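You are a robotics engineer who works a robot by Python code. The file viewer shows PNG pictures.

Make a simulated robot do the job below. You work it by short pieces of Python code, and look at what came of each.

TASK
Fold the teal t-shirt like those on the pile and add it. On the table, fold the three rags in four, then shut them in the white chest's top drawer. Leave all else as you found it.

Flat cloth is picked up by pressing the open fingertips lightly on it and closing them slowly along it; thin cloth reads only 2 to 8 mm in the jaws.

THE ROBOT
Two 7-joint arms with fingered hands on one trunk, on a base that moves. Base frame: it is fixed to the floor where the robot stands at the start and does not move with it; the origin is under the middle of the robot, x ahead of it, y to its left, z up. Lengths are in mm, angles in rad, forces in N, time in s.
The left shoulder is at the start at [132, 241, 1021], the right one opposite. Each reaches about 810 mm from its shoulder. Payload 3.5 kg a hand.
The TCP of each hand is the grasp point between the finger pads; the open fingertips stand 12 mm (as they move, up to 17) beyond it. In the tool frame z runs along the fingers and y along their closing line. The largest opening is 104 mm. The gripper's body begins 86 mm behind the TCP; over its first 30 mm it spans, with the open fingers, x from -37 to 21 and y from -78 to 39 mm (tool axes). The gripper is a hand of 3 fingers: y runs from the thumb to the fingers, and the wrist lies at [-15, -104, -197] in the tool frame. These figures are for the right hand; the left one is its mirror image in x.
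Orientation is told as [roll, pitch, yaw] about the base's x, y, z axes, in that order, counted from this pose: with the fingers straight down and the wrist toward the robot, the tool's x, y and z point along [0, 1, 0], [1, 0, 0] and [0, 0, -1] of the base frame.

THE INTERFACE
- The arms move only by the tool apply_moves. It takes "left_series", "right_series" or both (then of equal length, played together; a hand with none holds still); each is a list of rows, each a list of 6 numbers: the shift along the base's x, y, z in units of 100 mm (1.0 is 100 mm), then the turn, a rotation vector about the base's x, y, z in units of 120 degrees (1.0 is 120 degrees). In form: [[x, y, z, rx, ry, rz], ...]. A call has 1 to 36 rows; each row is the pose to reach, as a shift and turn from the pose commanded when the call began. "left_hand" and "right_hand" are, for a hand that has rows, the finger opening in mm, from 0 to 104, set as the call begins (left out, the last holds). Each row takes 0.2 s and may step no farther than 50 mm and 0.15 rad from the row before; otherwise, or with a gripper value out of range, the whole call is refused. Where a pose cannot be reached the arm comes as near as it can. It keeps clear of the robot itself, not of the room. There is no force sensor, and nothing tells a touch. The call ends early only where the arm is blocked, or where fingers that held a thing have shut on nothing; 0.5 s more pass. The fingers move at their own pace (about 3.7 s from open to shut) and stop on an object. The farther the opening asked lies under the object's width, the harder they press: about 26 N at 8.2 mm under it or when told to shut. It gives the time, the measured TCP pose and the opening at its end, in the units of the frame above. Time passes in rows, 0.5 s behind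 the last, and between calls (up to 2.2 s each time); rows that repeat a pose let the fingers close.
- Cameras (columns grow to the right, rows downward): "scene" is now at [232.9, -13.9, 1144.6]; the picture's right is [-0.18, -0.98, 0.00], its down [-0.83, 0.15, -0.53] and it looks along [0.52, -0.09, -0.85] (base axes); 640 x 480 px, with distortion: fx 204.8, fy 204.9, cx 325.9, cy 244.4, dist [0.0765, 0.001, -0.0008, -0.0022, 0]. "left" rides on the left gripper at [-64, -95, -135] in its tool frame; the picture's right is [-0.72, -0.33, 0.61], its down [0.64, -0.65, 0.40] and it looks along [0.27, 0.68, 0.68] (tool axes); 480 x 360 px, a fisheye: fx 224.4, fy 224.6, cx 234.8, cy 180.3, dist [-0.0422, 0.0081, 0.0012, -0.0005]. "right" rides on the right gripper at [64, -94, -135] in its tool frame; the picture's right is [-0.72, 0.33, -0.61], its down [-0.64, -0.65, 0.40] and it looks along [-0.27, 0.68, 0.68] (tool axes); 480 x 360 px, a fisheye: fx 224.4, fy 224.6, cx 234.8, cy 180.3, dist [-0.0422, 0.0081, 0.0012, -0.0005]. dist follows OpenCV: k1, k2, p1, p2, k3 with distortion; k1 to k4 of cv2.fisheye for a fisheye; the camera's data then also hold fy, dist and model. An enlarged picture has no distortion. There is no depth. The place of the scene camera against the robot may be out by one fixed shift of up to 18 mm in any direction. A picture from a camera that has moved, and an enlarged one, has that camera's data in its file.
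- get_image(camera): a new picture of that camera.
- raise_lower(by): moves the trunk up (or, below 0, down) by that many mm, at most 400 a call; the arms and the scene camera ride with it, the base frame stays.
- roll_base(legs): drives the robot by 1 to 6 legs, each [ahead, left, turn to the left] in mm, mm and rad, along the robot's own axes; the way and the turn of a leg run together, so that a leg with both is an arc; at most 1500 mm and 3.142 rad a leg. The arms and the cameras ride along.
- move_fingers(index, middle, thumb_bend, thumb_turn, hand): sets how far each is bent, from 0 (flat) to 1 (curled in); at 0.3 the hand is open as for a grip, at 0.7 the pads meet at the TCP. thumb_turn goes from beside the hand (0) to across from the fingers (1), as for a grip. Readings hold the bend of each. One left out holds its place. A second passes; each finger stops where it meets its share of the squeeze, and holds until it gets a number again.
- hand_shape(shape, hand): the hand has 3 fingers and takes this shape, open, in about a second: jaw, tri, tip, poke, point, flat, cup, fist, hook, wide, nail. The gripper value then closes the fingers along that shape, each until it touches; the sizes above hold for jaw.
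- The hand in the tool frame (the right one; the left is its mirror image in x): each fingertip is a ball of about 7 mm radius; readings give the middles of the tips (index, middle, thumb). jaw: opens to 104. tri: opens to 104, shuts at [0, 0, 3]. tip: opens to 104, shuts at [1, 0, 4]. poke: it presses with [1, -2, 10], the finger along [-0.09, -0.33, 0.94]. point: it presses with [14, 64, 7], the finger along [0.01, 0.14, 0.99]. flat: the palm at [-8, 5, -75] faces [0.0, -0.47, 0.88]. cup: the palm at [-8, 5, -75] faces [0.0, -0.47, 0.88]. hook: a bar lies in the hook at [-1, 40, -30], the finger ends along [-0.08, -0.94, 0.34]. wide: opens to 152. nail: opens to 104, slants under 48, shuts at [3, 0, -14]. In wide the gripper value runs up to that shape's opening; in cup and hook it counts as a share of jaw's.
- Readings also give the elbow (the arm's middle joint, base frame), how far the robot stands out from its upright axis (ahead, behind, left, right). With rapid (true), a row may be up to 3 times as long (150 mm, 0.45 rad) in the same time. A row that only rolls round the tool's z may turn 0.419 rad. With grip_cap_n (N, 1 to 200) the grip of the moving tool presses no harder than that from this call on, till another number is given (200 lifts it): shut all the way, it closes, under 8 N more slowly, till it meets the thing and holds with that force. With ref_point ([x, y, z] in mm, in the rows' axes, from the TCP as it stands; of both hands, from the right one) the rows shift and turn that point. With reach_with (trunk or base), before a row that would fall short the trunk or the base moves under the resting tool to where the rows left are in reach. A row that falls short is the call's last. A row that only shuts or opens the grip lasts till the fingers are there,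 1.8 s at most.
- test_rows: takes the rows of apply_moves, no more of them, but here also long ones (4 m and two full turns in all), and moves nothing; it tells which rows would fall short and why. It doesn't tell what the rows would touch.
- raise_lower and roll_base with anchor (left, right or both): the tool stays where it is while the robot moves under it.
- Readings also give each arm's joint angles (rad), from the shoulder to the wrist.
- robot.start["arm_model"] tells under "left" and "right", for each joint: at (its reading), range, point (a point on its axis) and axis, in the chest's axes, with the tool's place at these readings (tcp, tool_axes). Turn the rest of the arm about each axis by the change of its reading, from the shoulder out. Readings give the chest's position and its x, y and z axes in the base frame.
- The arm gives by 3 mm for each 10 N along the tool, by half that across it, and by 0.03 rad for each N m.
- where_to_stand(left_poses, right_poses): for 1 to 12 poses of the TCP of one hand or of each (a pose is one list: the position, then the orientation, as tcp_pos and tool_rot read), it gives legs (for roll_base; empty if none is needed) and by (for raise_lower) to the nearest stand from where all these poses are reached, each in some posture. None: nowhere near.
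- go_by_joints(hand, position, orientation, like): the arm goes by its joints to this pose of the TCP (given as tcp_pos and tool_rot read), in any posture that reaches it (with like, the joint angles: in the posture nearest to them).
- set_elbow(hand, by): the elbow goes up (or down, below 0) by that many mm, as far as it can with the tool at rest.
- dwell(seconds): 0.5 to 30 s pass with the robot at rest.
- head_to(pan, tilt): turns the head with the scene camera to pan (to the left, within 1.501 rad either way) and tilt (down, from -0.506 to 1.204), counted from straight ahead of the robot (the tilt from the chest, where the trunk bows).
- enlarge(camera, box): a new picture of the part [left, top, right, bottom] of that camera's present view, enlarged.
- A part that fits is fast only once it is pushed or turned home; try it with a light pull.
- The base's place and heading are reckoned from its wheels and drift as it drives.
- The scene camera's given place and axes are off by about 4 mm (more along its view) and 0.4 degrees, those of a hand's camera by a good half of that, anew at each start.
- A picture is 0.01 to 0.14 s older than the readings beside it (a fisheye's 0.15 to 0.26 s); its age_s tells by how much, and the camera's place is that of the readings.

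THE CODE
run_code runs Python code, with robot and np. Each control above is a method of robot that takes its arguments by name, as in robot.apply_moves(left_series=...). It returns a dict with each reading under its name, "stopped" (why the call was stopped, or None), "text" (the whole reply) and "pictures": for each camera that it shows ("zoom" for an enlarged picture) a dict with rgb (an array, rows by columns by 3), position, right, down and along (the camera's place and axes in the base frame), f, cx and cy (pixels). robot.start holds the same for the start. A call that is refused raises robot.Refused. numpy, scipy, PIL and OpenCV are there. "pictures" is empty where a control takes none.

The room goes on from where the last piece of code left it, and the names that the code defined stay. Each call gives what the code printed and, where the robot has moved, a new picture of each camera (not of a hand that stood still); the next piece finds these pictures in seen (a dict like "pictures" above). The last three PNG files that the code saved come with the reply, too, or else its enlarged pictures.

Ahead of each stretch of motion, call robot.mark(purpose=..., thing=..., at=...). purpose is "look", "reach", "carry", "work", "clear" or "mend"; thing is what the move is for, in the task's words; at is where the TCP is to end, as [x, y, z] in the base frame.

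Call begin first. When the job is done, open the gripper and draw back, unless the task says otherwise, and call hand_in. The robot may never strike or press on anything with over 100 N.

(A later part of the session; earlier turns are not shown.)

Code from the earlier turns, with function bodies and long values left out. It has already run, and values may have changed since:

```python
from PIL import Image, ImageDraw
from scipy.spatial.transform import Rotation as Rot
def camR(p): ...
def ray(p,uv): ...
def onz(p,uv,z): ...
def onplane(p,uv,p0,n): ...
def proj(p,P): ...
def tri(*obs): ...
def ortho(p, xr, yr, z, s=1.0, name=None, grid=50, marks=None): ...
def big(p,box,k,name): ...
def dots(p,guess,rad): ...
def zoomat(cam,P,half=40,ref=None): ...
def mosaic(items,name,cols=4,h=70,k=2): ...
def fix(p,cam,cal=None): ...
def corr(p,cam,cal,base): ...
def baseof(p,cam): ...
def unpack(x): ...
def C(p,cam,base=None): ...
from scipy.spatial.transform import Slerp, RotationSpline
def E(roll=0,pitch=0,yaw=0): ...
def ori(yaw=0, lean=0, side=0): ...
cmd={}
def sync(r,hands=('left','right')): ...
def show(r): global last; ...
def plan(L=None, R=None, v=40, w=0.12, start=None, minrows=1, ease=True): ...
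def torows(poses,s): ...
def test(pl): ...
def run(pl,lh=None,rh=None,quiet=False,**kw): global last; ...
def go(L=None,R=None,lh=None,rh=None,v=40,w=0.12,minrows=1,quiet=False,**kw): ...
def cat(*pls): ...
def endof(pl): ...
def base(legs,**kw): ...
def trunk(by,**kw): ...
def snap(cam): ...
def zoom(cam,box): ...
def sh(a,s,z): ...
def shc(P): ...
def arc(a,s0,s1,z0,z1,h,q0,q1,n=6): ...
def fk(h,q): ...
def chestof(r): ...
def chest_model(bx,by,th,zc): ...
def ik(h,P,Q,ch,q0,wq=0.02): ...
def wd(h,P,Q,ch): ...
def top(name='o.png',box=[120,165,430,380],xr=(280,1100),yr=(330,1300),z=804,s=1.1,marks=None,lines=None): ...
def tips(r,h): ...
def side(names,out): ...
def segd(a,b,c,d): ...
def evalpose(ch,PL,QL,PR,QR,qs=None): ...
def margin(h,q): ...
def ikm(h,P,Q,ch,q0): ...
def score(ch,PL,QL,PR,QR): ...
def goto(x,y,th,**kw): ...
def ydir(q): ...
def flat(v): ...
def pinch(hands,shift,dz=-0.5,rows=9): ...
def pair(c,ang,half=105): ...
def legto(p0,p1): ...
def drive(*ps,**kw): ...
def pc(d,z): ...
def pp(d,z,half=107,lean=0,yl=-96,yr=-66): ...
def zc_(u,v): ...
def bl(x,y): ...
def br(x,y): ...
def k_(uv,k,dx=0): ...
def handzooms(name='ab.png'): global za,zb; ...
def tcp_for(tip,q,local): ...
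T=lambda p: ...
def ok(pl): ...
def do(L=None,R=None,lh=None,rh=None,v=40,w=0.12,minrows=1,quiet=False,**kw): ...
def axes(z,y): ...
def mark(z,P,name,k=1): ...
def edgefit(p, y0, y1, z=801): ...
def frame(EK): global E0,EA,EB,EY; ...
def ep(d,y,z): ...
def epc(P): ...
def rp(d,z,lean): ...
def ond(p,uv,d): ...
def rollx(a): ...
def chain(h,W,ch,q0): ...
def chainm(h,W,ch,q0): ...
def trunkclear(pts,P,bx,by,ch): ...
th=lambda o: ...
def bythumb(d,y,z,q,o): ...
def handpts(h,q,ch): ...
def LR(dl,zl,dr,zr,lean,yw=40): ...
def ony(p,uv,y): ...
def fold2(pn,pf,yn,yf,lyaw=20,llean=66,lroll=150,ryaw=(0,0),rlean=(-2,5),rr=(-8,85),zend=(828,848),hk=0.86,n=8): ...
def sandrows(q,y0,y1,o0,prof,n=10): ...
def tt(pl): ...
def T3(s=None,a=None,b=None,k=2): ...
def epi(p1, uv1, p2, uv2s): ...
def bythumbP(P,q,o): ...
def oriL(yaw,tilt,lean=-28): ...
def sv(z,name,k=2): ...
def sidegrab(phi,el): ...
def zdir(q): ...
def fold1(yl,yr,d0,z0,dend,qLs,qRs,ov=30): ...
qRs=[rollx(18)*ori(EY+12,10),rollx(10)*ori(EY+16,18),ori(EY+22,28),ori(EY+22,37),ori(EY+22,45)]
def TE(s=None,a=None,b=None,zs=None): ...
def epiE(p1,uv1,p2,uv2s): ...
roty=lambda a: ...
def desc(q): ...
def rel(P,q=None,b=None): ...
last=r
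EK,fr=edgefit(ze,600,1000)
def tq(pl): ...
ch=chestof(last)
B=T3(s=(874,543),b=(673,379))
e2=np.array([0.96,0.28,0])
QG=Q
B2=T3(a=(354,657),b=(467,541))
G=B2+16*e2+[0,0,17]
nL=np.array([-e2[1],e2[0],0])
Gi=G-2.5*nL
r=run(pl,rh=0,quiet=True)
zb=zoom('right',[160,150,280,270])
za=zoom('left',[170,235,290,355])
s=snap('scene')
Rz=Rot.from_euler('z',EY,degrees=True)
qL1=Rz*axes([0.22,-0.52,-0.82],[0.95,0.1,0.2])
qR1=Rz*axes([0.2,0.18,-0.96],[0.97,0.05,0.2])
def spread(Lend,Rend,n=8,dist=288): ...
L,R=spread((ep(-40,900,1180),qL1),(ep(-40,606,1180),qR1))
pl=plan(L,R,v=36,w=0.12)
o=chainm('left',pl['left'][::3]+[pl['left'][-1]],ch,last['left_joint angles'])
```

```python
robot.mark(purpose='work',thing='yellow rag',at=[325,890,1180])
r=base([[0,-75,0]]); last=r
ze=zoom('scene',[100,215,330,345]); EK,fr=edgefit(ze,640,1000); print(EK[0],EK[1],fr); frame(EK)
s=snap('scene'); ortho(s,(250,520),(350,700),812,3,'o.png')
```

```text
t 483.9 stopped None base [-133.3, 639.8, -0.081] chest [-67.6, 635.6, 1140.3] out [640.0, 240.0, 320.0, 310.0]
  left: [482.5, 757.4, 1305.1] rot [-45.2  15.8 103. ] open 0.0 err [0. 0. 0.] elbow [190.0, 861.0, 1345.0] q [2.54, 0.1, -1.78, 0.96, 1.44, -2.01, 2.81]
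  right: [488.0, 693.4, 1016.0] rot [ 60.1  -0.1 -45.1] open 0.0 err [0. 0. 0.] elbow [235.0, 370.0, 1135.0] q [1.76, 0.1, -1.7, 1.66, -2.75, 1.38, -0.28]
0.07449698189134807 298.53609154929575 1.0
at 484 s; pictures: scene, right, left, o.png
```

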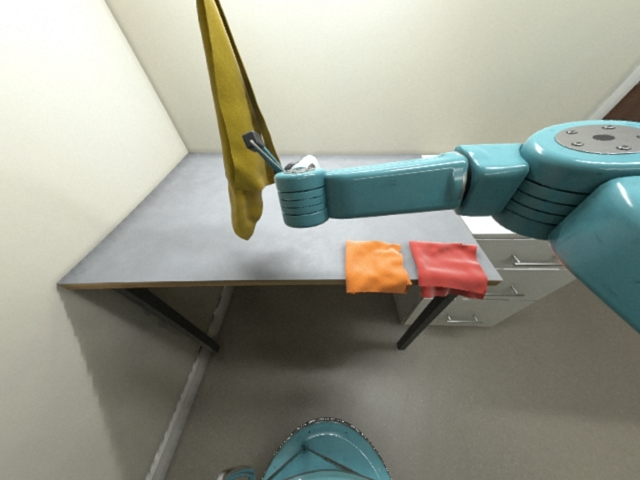

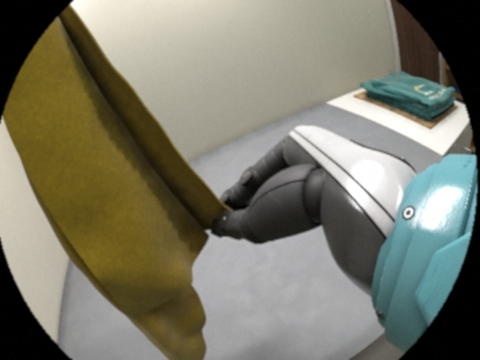

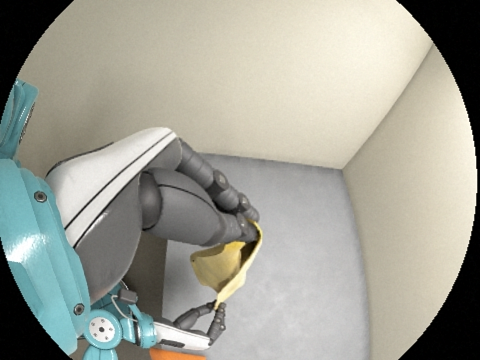

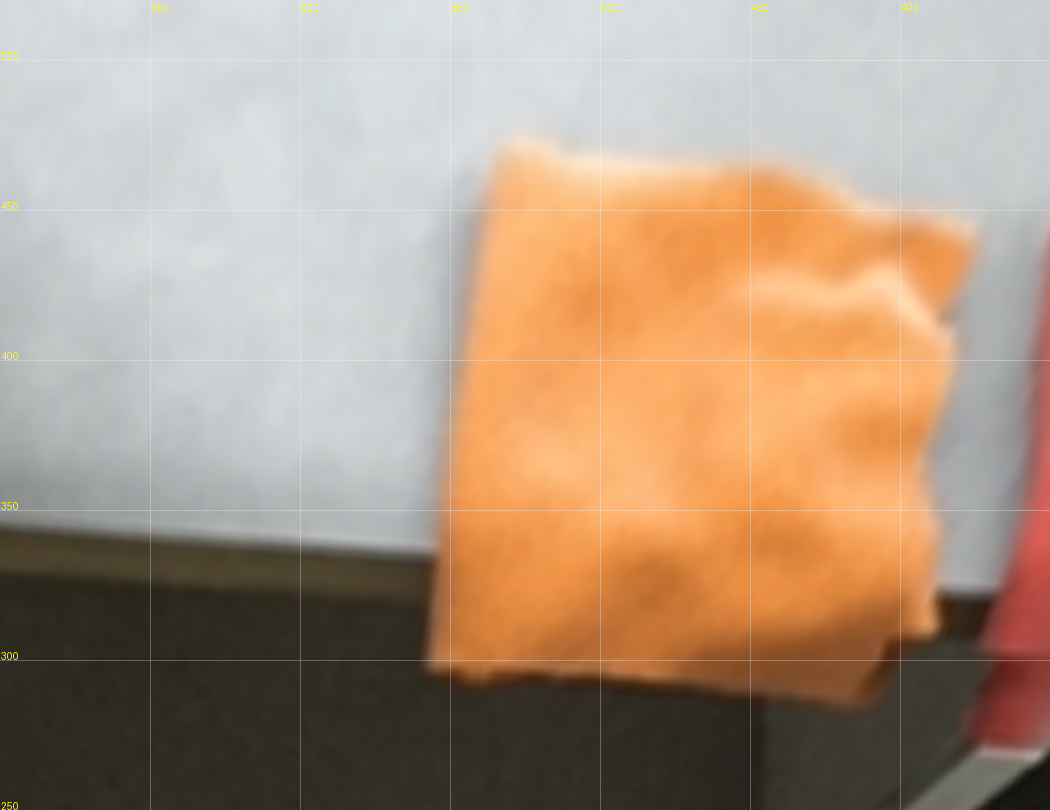

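```python
ch=chestof(last)
L,R=spread((ep(-55,900,1170),qL1),(ep(-55,606,1170),qR1))
pl=plan(L,R,v=36,w=0.125); assert tt(pl)
o=chainm('left',pl['left'][::3]+[pl['left'][-1]],ch,last['left_joint angles']); print([x[2][3].round().tolist() for x in o])
print([round(np.linalg.norm(a[0]-b[0])) for a,b in zip(pl['left'],pl['right'])])
r=run(pl)
```

```text
15 every row is in reach left 
[[148.0, 889.0, 1382.0], [146.0, 1006.0, 1346.0], [126.0, 1088.0, 1284.0], [84.0, 1143.0, 1219.0], [31.0, 1169.0, 1169.0], [4.0, 1175.0, 1146.0]]
[292, 289, 288, 288, 288, 288, 288, 288, 288, 288, 288, 289, 290, 291, 294]
t 490.8 stopped None base [-133.3, 639.5, -0.081] chest [-67.6, 636.0, 1140.3] out [460.0, 240.0, 610.0, 390.0]
  left: [310.3, 903.1, 1170.3] rot [-33.  -11.2   1.5] open 0.0 err [-0.3  1.5  0.3] elbow [5.0, 1175.0, 1144.0] q [2.55, 1.62, -1.64, 2.26, 1.74, -1.18, 1.0]
  right: [288.2, 608.9, 1170.0] rot [  9.9 -12.3  -1.3] open 0.0 err [-0.5  0.5  0. ] elbow [154.0, 285.0, 1312.0] q [2.4, 0.4, -1.42, 2.12, -1.74, 1.55, -1.39]
at 491 s; pictures: scene, right, left
```

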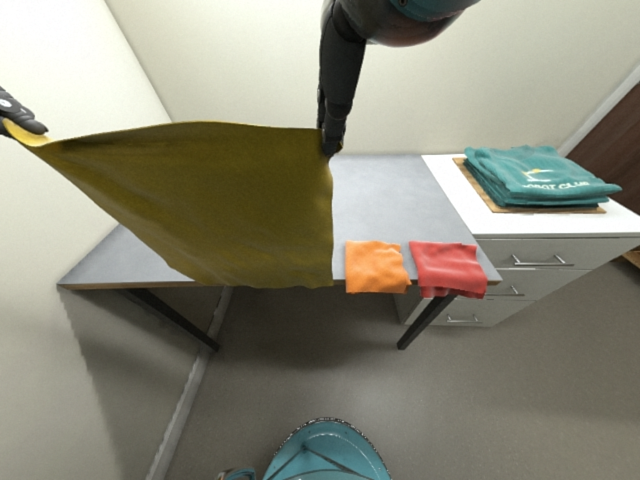

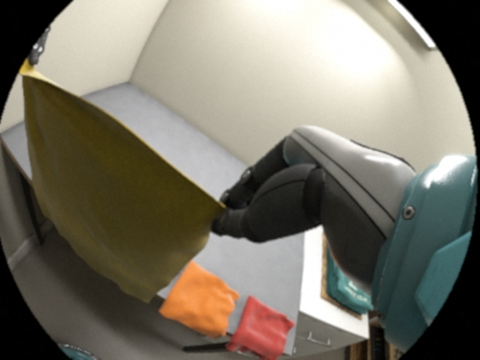

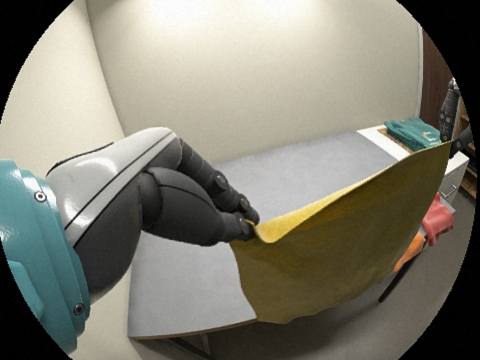

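```python
za=zoom('left',[205,180,325,300]); zb=zoom('right',[150,160,270,280])
Image.fromarray(za['rgb']).save('a.png');Image.fromarray(zb['rgb']).save('b.png');side(['a.png','b.png'],'ab.png')
s=snap('scene'); Image.fromarray(s['rgb']).resize((1280,960),Image.BICUBIC).save('s.png')
a=snap('left'); b=snap('right')
X,res=tri((s,(332.5,286.5)),(b,(148,302))); print(epc(X),res)
X,res=tri((s,(199,283)),(a,(258,321))); print(epc(X),res)
```

```text
[-36.3 592.5 826.8] [2.7 2.7]
[-20.8 916.4 824.9] [0.1 0.1]
at 493 s; pictures: ab.png, s.png
```

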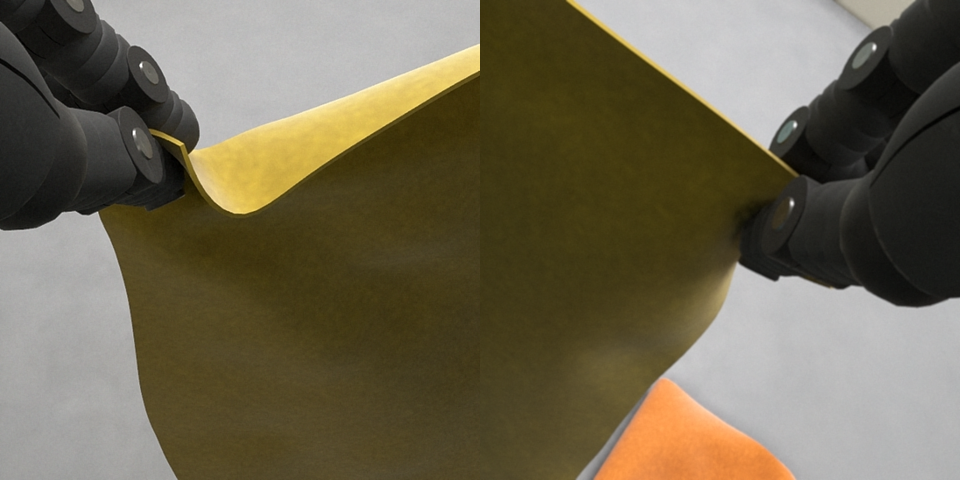

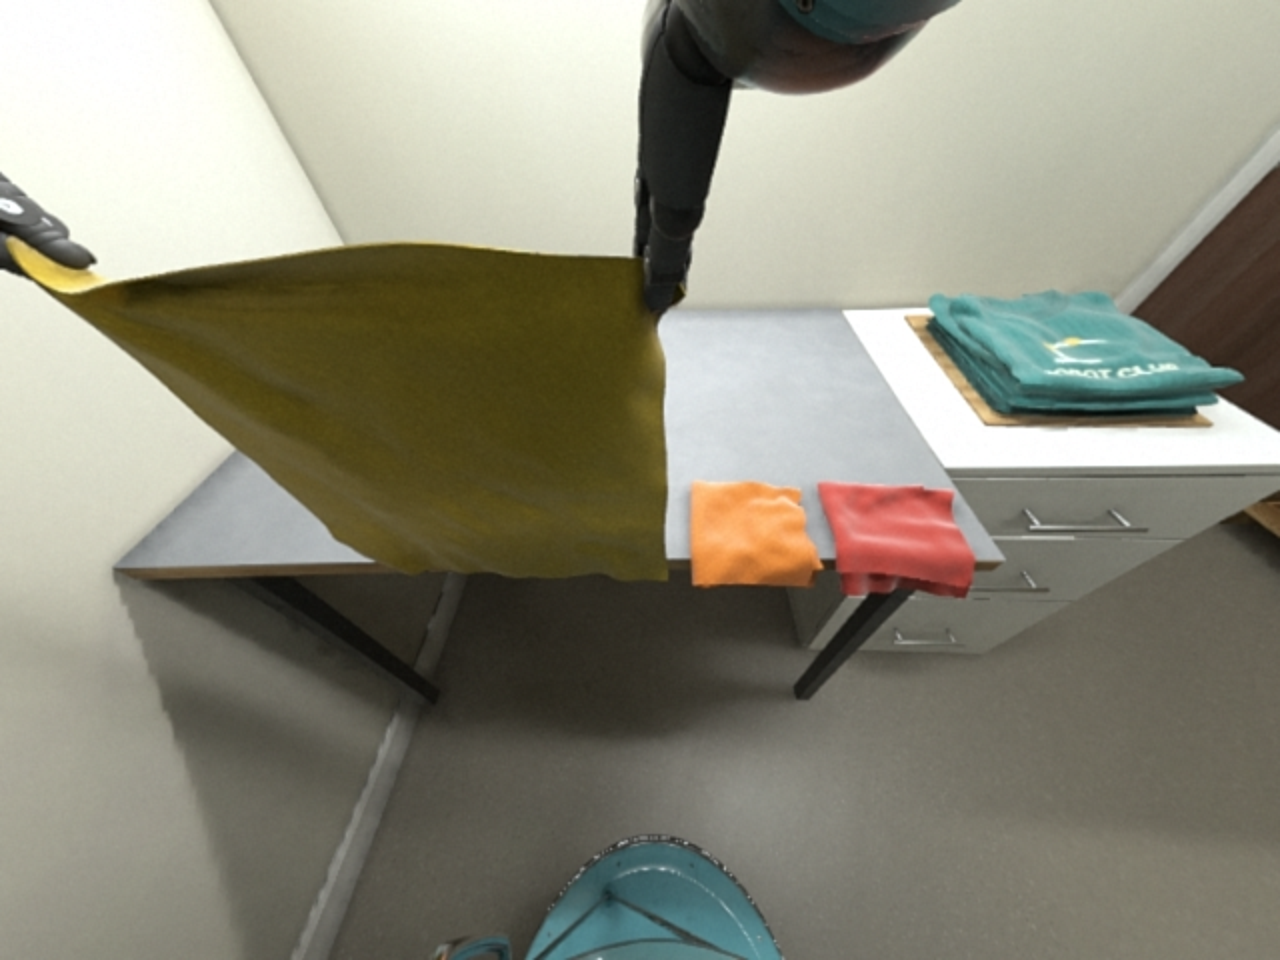

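```python
z1=zoom('scene',[140,200,350,330]); sv(z1,'z1.png')
za=zoom('left',[230,215,430,345]); sv(za,'za.png')
zb=zoom('right',[15,170,215,330]); sv(zb,'zb.png')
```

```text
at 493 s; pictures: z1.png, za.png, zb.png
```

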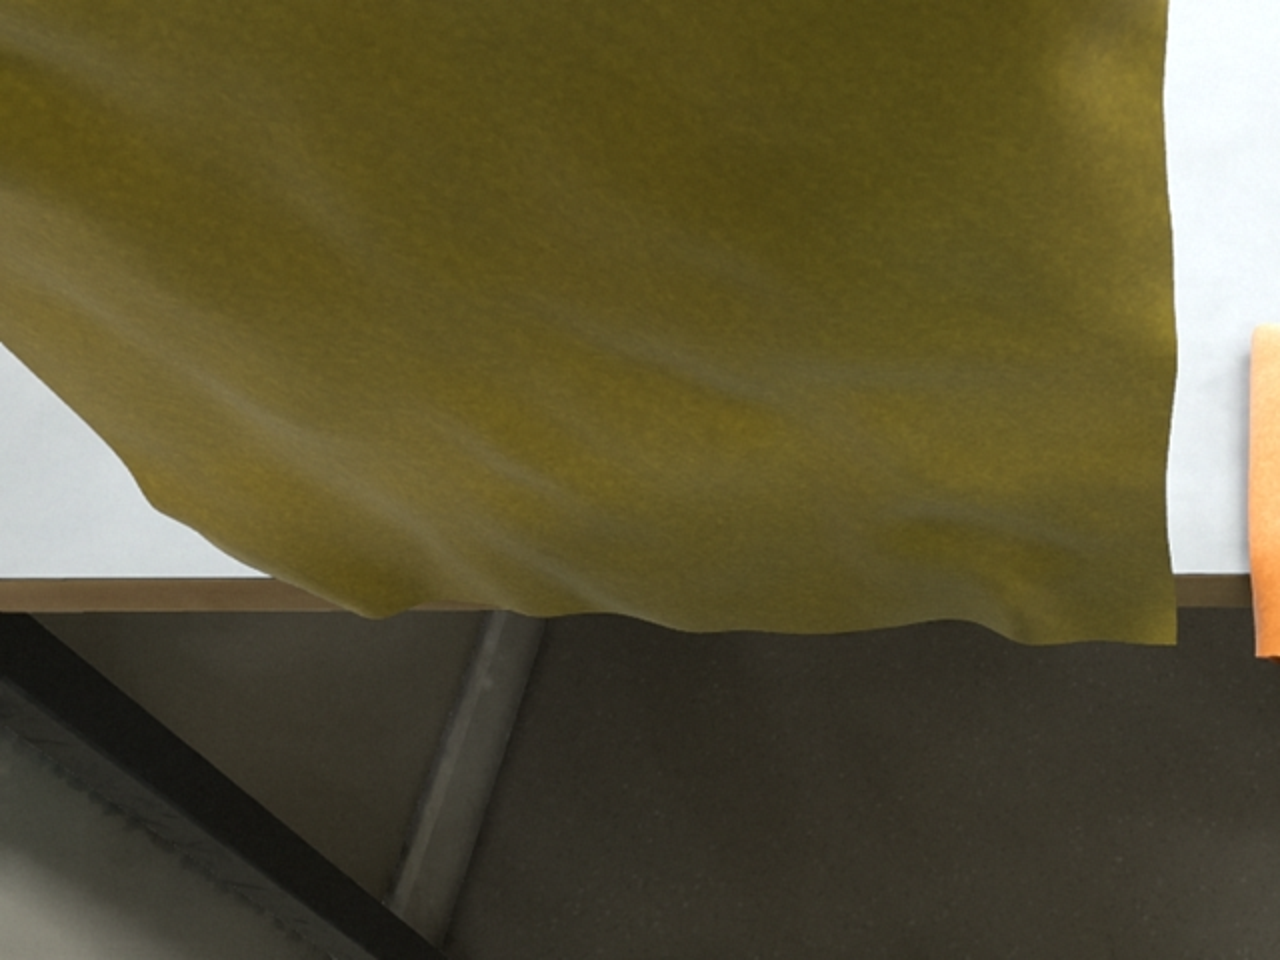

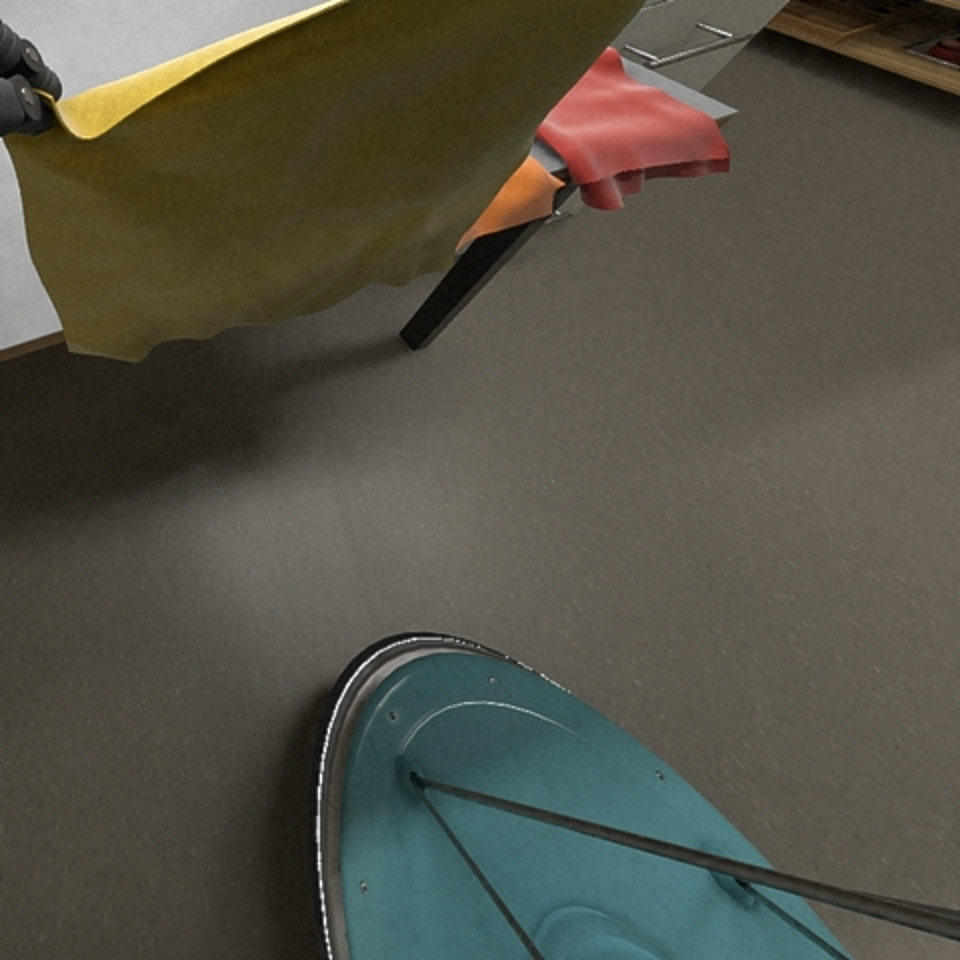

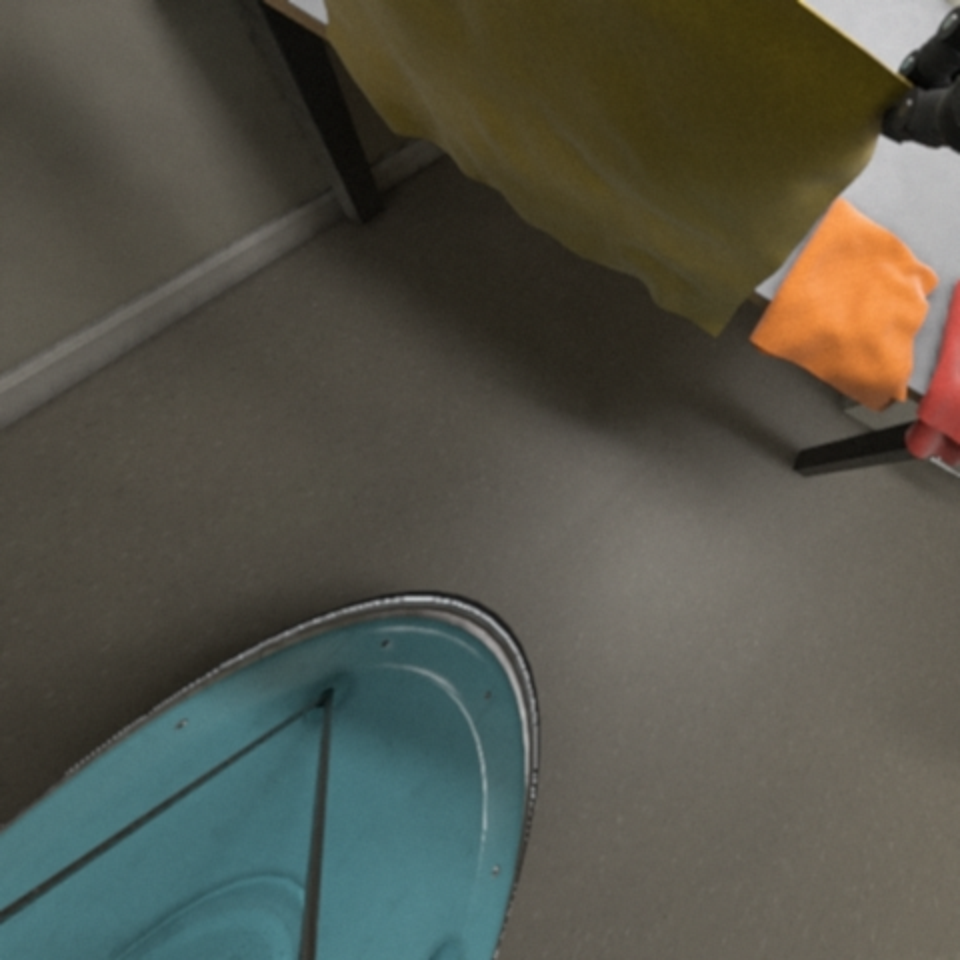

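```python
TE(s=(1175,645),a=(452,265),b=(716,337)); TE(s=(378,618),a=(138,362),b=(398,134)); 
epc(epi(za,(68,349),z1,[(154,504),(260,570),(378,618)]))
```

```text
[-61.9 593.  853.7] [0.2 0.3 0.2]
[-60.3 866.4 868.3] [1.9 2.1 1.1]
(68, 349) [327.3 916.9 867.8] [0.9 0.9]
at 493 s; pictures: none, as the robot has not moved
```

```python
yl,yr=902,605
L=[(ep(-57,yl,1085),qL1),(ep(15,yl,1012),qL1),(ep(125,yl,945),qL1),(ep(208,yl,915),qL1)]
R=[(ep(-57,yr,1092),qR1),(ep(20,yr,1018),qR1),(ep(133,yr,948),qR1),(ep(220,yr,915),qR1)]
pl=plan(L,R,v=30); assert tt(pl)
o=chainm('left',pl['left'][::3]+[pl['left'][-1]],chestof(last),last['left_joint angles']); print([x[2][3].round().tolist() for x in o])
robot.mark(purpose='work',thing='yellow rag',at=[float(x) for x in ep(208,yl,915)])
r=run(pl)
z1=zoom('scene',[165,170,385,335]); sv(z1,'z1.png')
```

```text
14 every row is in reach left 
[[-10.0, 1176.0, 1129.0], [-34.0, 1176.0, 1113.0], [26.0, 1172.0, 1137.0], [96.0, 1150.0, 1146.0], [163.0, 1108.0, 1138.0], [183.0, 1090.0, 1129.0]]
t 496.2 stopped None base [-133.4, 639.5, -0.081] chest [-68.5, 635.9, 1141.1] out [740.0, 240.0, 540.0, 340.0]
  left: [572.4, 885.4, 915.4] rot [-32.8 -11.5   1.5] open 0.0 err [-0.6  1.3  0.4] elbow [183.0, 1090.0, 1129.0] q [1.76, 0.96, -1.88, 1.34, 1.87, -0.28, 0.43]
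  right: [562.4, 587.6, 915.8] rot [  9.9 -12.2  -1.3] open 0.0 err [-0.5  0.6  0.8] elbow [232.0, 345.0, 1147.0] q [1.82, 0.18, -1.89, 1.2, -2.23, 0.79, -1.72]
at 496 s; pictures: scene, right, left, z1.png
```

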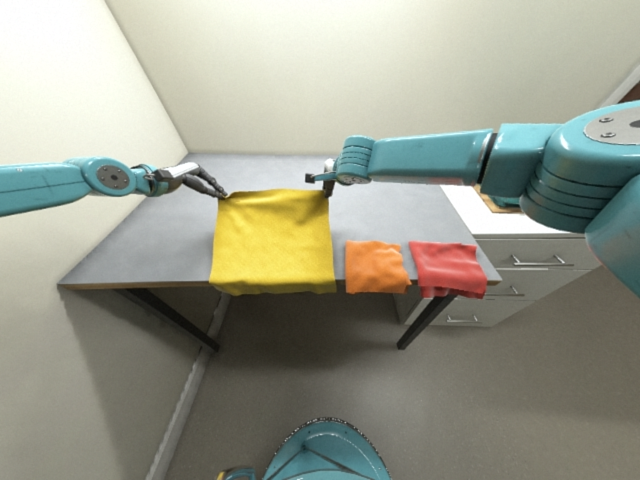

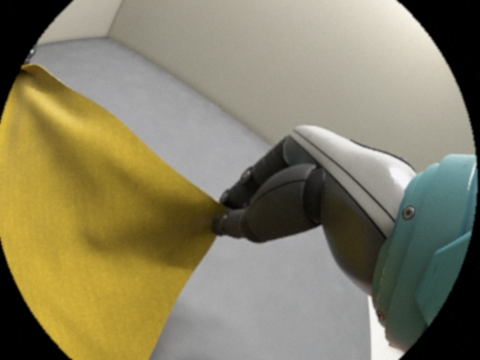

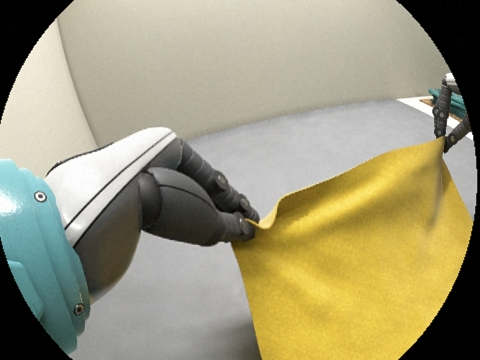

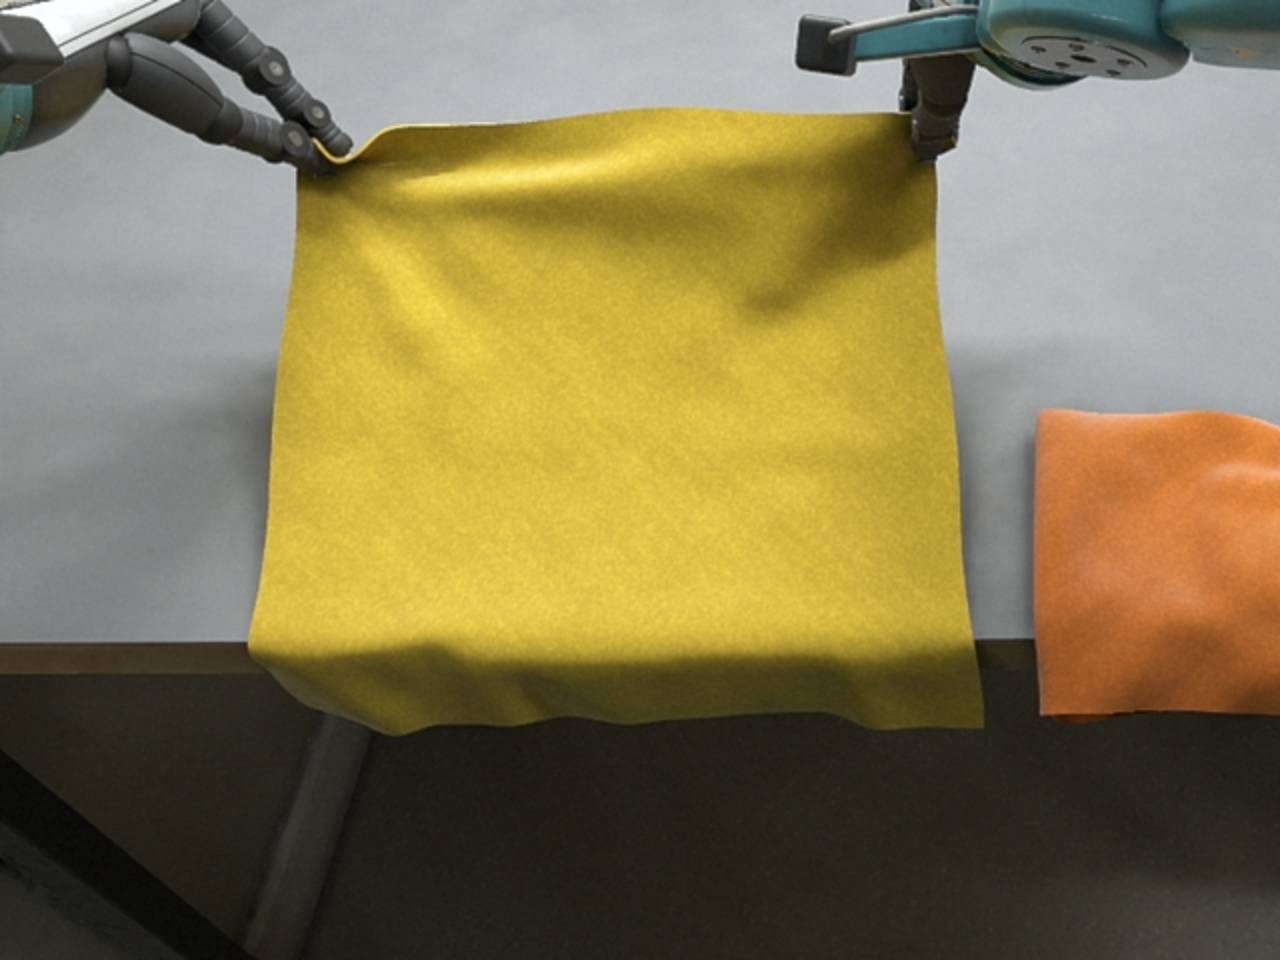

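```python
for u in [(983,728),(800,713),(600,722),(392,737)]:
    print(u,[ (d,int(epc(ond(z1,k_(u,2),d))[2]) if abs(epc(ond(z1,k_(u,2),d))[0]-d)<1 else ond(z1,k_(u,2),d).round().tolist()) for d in (-15,-25,-35,-45)])
b=snap('right'); a=snap('left')
print(proj(b,np.array([ep(-25,592,760)])),proj(a,np.array([ep(-25,900,760)])))
for u in [(960,470),(968,590),(272,470),(262,590)]: print(epc(onz(z1,k_(u,2),804)).round())
```

```text
(983, 728) [(-15, 746), (-25, 765), (-35, 784), (-45, 803)]
(800, 713) [(-15, 761), (-25, 780), (-35, 798), (-45, 817)]
(600, 722) [(-15, 753), (-25, 772), (-35, 791), (-45, 810)]
(392, 737) [(-15, 739), (-25, 759), (-35, 778), (-45, 797)]
[[ 94.7 439.2]] [[317.6 453.7]]
[ 96. 590. 804.]
[ 24. 589. 804.]
[ 97. 933. 804.]
[ 26. 913. 804.]
at 498 s; pictures: none, as the robot has not moved
```

```python
qLe=Rz*axes([0.6,-0.4,-0.69],[0.74,0.05,0.62])
SL=Slerp([0,1],Rot.concatenate([qL1,qLe]))
qLy=[SL(t) for t in (0,0.25,0.5,0.78,1)]
qRy=[qR1]+list(qRs[1:])
L,R=fold1(yl,yr,(215,227),(915,915),(14,5),qLy,qRy)
L[1]=(ep(142,yl,926),L[1][1]); L[2]=(ep(80,yl,906),L[2][1])
pl=plan(L,R,v=[8,28,28,24,18]); assert tt(pl)
o=chainm('left',pl['left'][::3]+[pl['left'][-1]],chestof(last),last['left_joint angles']); print([x[2][3].round().tolist() for x in o])
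robot.mark(purpose='work',thing='yellow rag',at=[float(x) for x in ep(14,yl,824)])
r=run(pl)
z1=zoom('scene',[165,170,385,335]); sv(z1,'z1.png')
handzooms()
```

```text
12 right hand would fall short: row 7, 8, 9, 10, 11, 12 (row 7: joint 5 at its end (1 is at the shoulder); short by 25.0 mm and 0.07 rad; another posture of the arm reaches the last pose; with reach_with the robot looks for a place from which the rows are in reach) left 
Traceback (most recent call last):
  File "code253", line 7, in <module>
    pl=plan(L,R,v=[8,28,28,24,18]); assert tt(pl)
                                           ~~^^^^
AssertionError
at 498 s; pictures: scene
```

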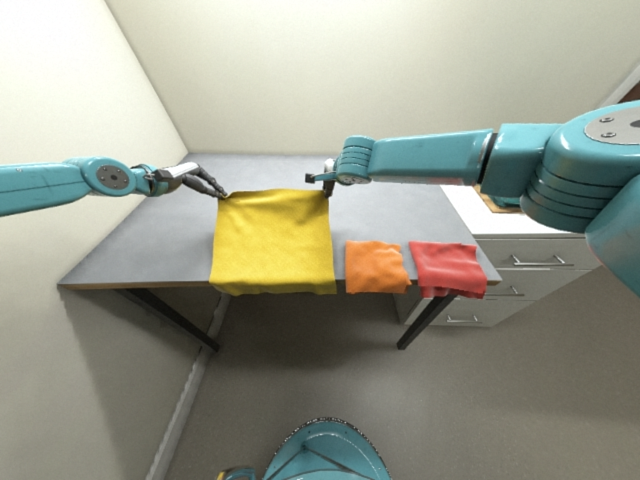

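```python
good=[]
for yw in (15,25,35,42):
    row=[]
    for ln in (25,32,38,45):
        qe=ori(EY+yw,ln); SR=Slerp([0,1],Rot.concatenate([qR1,qe]))
        qRy=[SR(t) for t in (0,0.2,0.45,0.75,1)]
        L,R=fold1(yl,yr,(215,227),(915,915),(14,5),qLy,qRy)
        L.append((ep(-15,yl,818),qLe)); R.append((ep(-26,yr,817),qe))
        row.append((ln,tq(plan(L,R,v=28))))
    print(yw,row)
```

```text
15 [(25, True), (32, False), (38, False), (45, False)]
25 [(25, False), (32, False), (38, False), (45, False)]
35 [(25, False), (32, False), (38, False), (45, False)]
42 [(25, False), (32, False), (38, False), (45, False)]
at 498 s; pictures: scene
```

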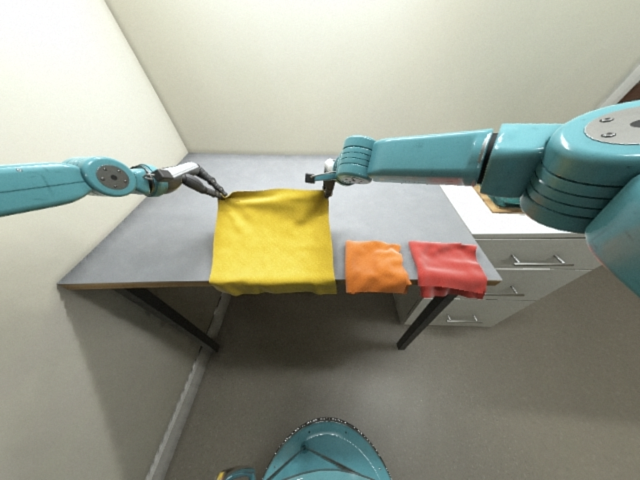

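```python
for yw in (-10,0,10,20):
    row=[]
    for ln in (28,35,42):
        for sd in (-25,-12,0,15):
            qe=ori(EY+yw,ln,sd); SR=Slerp([0,1],Rot.concatenate([qR1,qe]))
            qRy=[SR(t) for t in (0,0.15,0.4,0.75,1)]
            L,R=fold1(yl,yr,(215,227),(915,915),(14,5),qLy,qRy)
            R.append((ep(-26,yr,817),qe))
            if tq(plan(R=R,v=28)): row.append((ln,sd))
    print(yw,row)
```

```text
-10 [(28, -25), (28, -12), (28, 0), (28, 15), (35, -12), (35, 0), (35, 15), (42, 0), (42, 15)]
0 [(28, -25), (28, -12), (28, 0), (35, -25), (35, -12), (35, 0), (42, -12), (42, 0)]
10 [(28, -25), (28, -12), (28, 0), (35, -25), (35, -12), (42, -12)]
20 [(28, -25), (28, -12), (35, -25), (35, -12), (42, -25)]
at 498 s; pictures: scene
```

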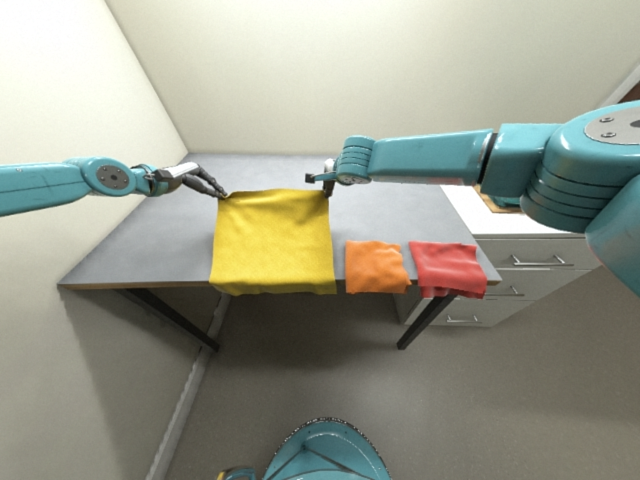

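```python
qRe=ori(EY,42,-6); SR=Slerp([0,1],Rot.concatenate([qR1,qRe]))
qRy=[SR(t) for t in (0,0.15,0.4,0.75,1)]
L,R=fold1(yl,yr,(215,227),(915,915),(14,5),qLy,qRy)
L[1]=(ep(142,yl,926),L[1][1]); L[2]=(ep(80,yl,906),L[2][1])
pl=plan(L,R,v=[8,26,26,22,16]); assert tt(pl)
o=chainm('left',pl['left'][::3]+[pl['left'][-1]],chestof(last),last['left_joint angles']); print([x[2][3].round().tolist() for x in o])
robot.mark(purpose='work',thing='yellow rag',at=[float(x) for x in ep(14,yl,824)])
r=run(pl)
z1=zoom('scene',[165,170,385,335]); sv(z1,'z1.png')
handzooms()
```

```text
14 every row is in reach left 
[[188.0, 1084.0, 1126.0], [134.0, 1128.0, 1120.0], [76.0, 1156.0, 1106.0], [49.0, 1163.0, 1096.0], [17.0, 1160.0, 1047.0], [-10.0, 1150.0, 1014.0]]
t 501.7 stopped None base [-133.3, 639.5, -0.081] chest [-67.7, 635.9, 1139.9] out [520.0, 240.0, 600.0, 300.0]
  left: [379.4, 900.4, 824.4] rot [-26.1 -39.7  -0.6] open 0.0 err [-0.1  1.9  0.4] elbow [36.0, 1160.0, 1061.0] q [0.6, 1.37, -1.24, 2.03, -1.24, -0.65, 2.74]
  right: [348.4, 603.4, 823.6] rot [ -6.2 -41.8  -3.9] open 0.0 err [-0.1  0.4  0.6] elbow [230.0, 442.0, 1094.0] q [1.69, -0.17, -2.39, 1.88, -2.86, 1.95, -0.72]
at 502 s; pictures: scene, right, left, z1.png, ab.png
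```

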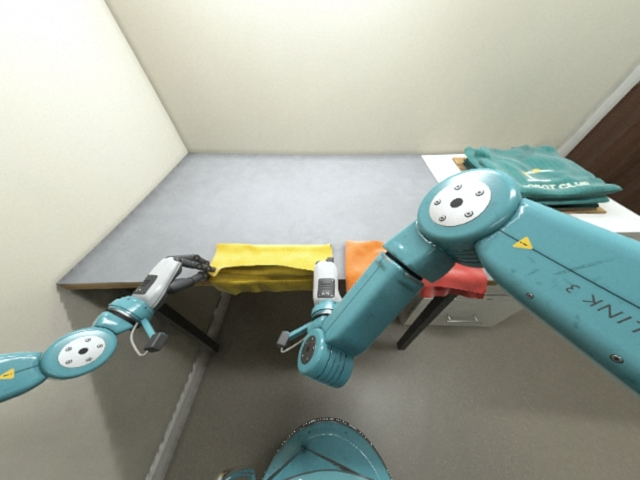

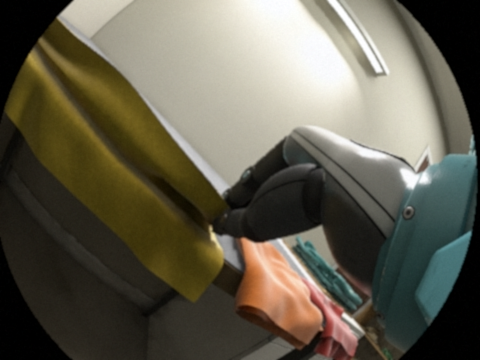

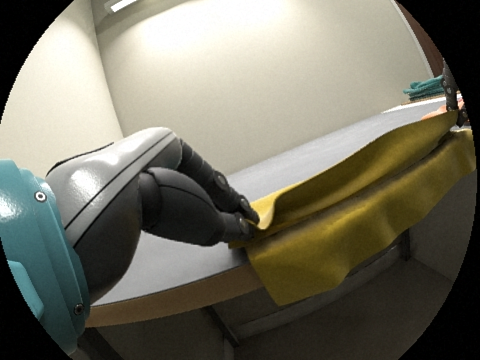

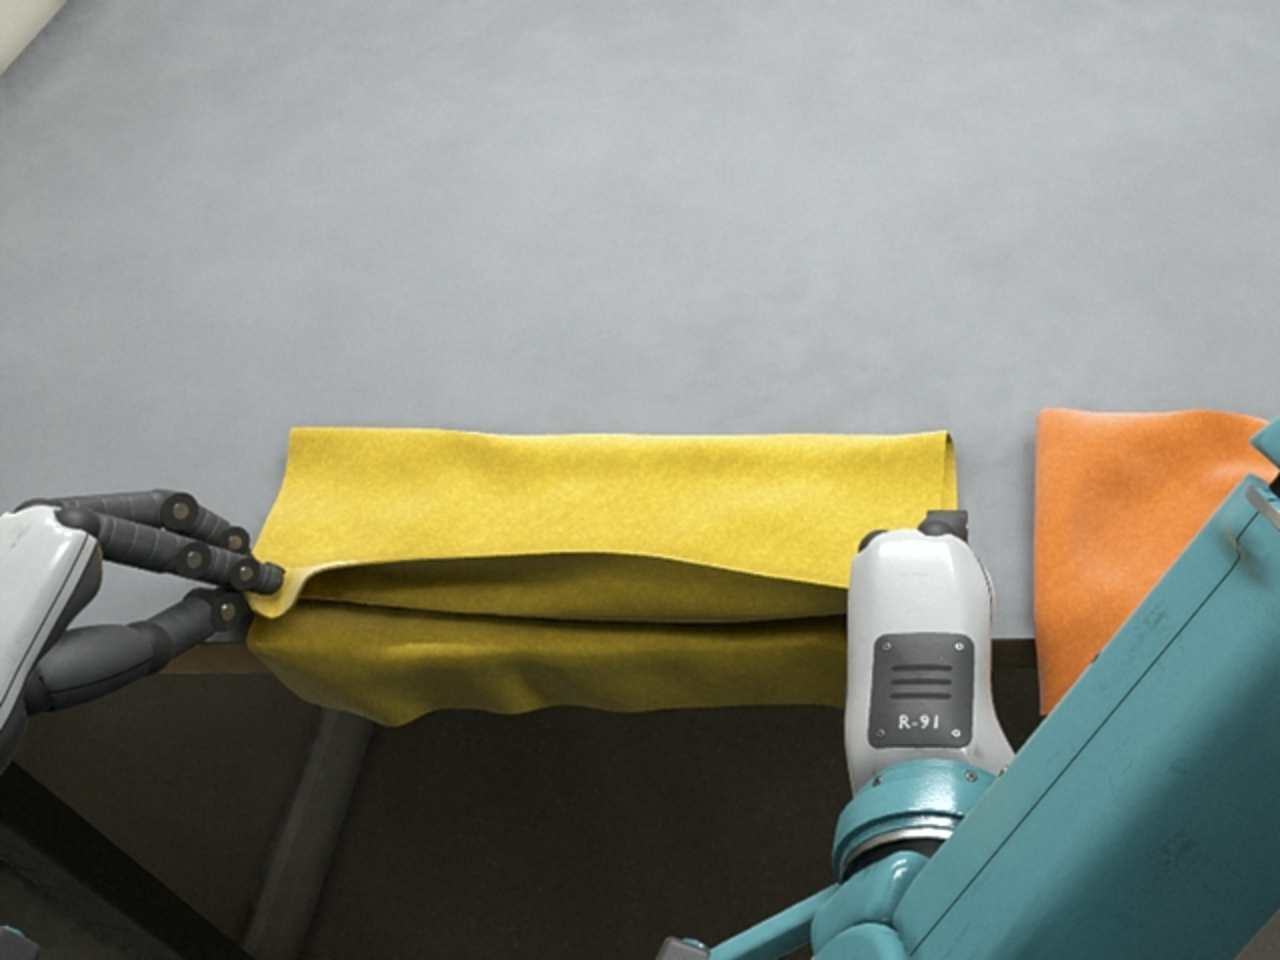

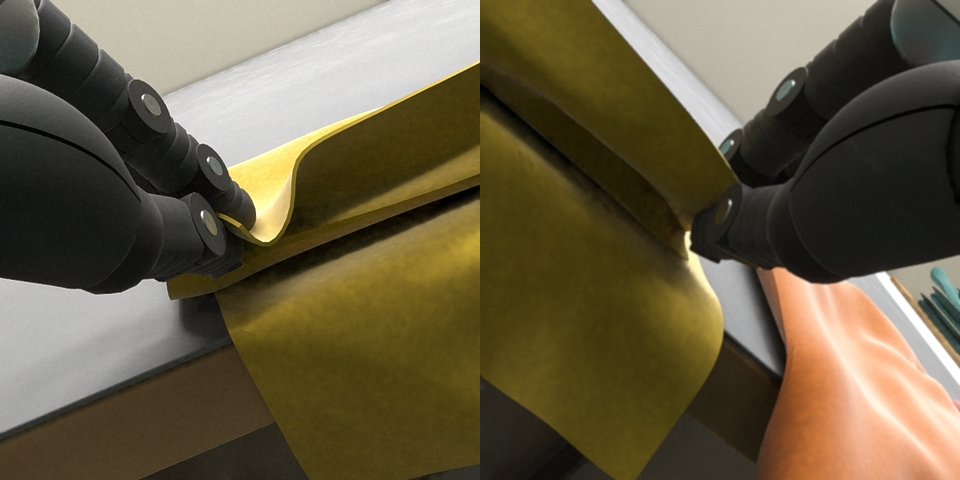

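```python
for u in [(290,429),(600,435),(948,431)]: print(epc(onz(z1,k_(u,2),812)).round())
za=zoom('left',[200,190,340,330]); sv(za,'za.png'); zb=zoom('right',[130,180,270,320]); sv(zb,'zb.png')
```

```text
[117. 927. 812.]
[112. 770. 812.]
[114. 596. 812.]
at 502 s; pictures: za.png, zb.png
```

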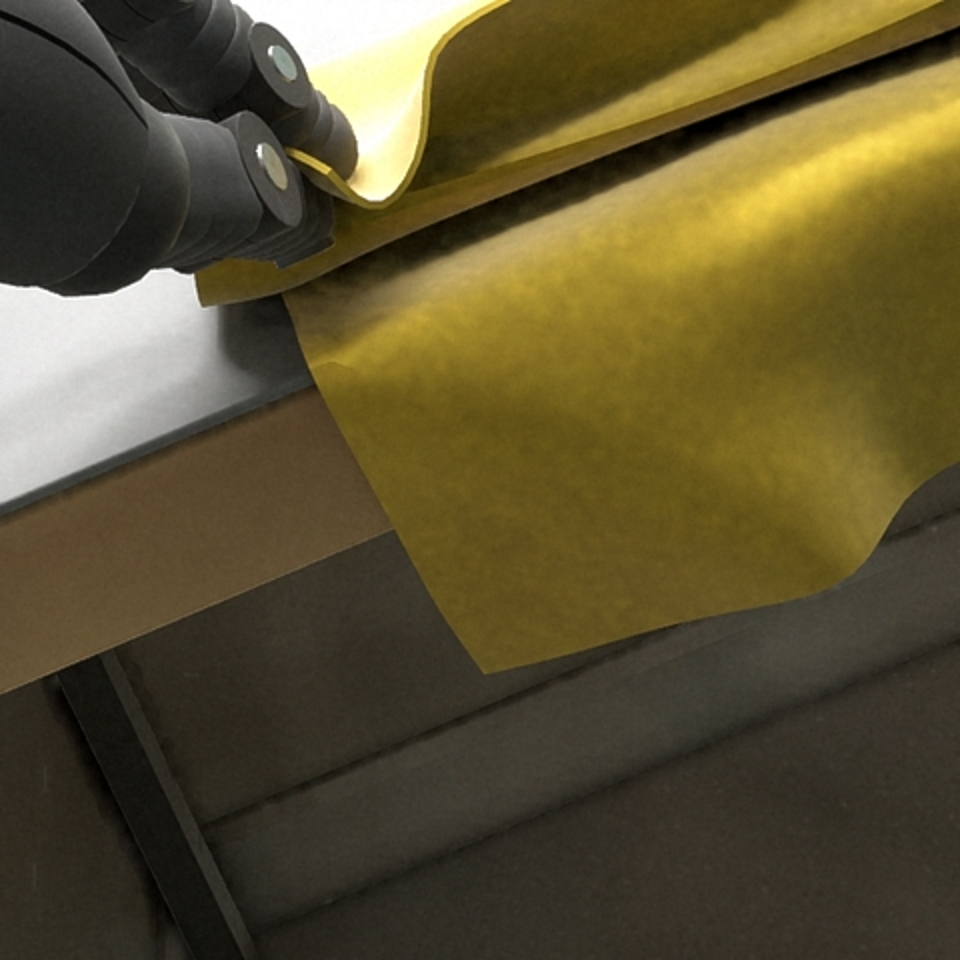

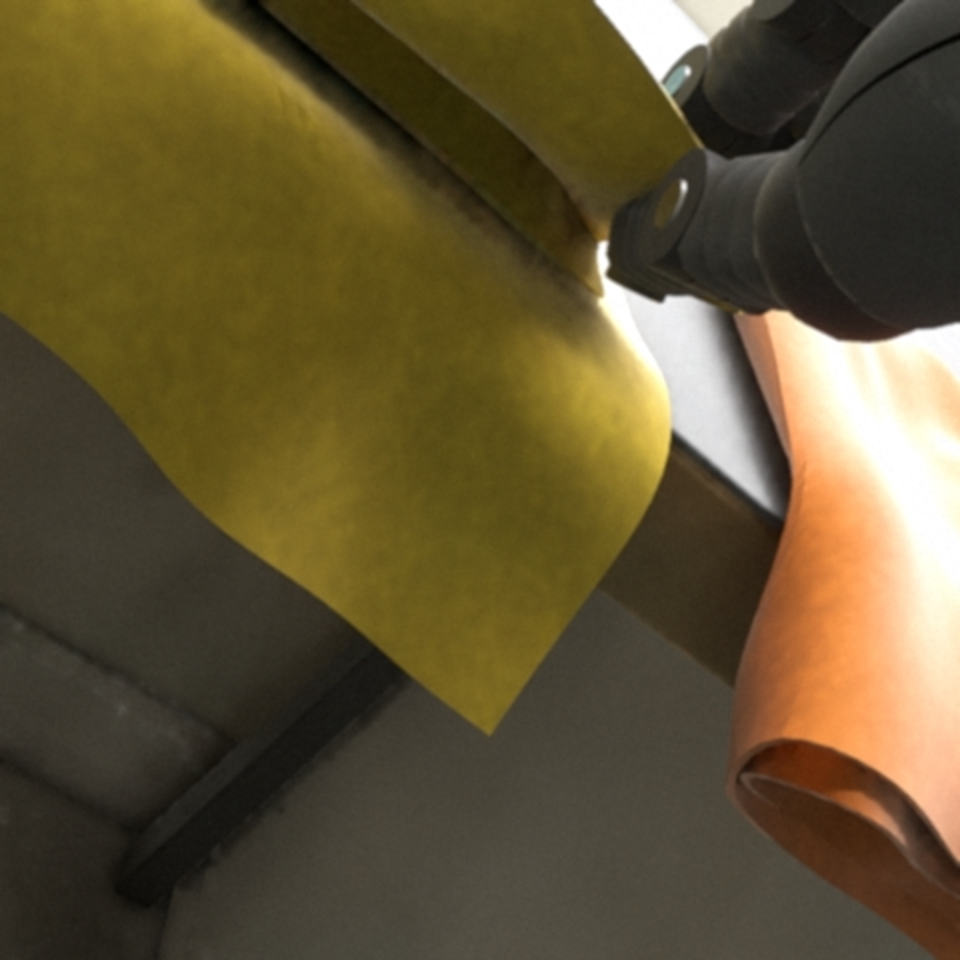

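```python
P=epi(za,(484,673),z1,[(250,650),(300,695),(350,712),(398,727)]); print(epc(P).round())
P=epi(za,(850,577),z1,[(350,712),(398,727),(440,710)]); print(epc(P).round())
for y in (586,590,594): print(y,ony(zb,k_((490,736),2),y).round(), epc(ony(zb,k_((490,736),2),y)).round())
for y in (908,914): print([epc(ony(za,k_(u,2),y)).round().tolist() for u in [(484,673),(395,525),(315,382),(283,294)]])
```

```text
(484, 673) [370.5 902.4 739.3] [0.1 0.1]
[  5. 905. 739.]
(850, 577) [363.9 844.8 732.4] [0. 0.]
[  2. 847. 732.]
586 [313. 587. 763.] [-29. 586. 763.]
590 [308. 591. 767.] [-34. 590. 767.]
594 [304. 595. 771.] [-39. 594. 771.]
[[56.0, 908.0, 693.0], [-5.0, 908.0, 775.0], [-30.0, 908.0, 813.0], [-23.0, 908.0, 821.0]]
[[167.0, 914.0, 595.0], [73.0, 914.0, 720.0], [34.0, 914.0, 778.0], [46.0, 914.0, 791.0]]
at 502 s; pictures: none, as the robot has not moved
```

```python
L=[(ep(-17,yl-1,818),qLe)]; R=[(ep(-26,yr,816),qRe)]
pl=plan(L,R,v=8); assert tt(pl)
r=run(pl)
z1=zoom('scene',[165,170,385,335]); sv(z1,'z1.png')
handzooms()
```

```text
4 every row is in reach left 
t 503.2 stopped None base [-133.3, 639.5, -0.081] chest [-67.3, 635.9, 1139.8] out [490.0, 240.0, 600.0, 310.0]
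  left: [348.8, 901.6, 817.6] rot [-26.1 -39.7  -0.6] open 0.0 err [ 0.3  1.8 -0.4] elbow [27.0, 1164.0, 1069.0] q [0.53, 1.41, -1.27, 2.09, -1.3, -0.73, 2.76]
  right: [317.6, 605.8, 815.9] rot [ -6.1 -42.1  -4.3] open 0.0 err [ 0.   0.5 -0.1] elbow [222.0, 479.0, 1101.0] q [1.71, -0.3, -2.48, 1.92, -2.71, 2.01, -0.55]
at 503 s; pictures: scene, right, left, z1.png, ab.png
```

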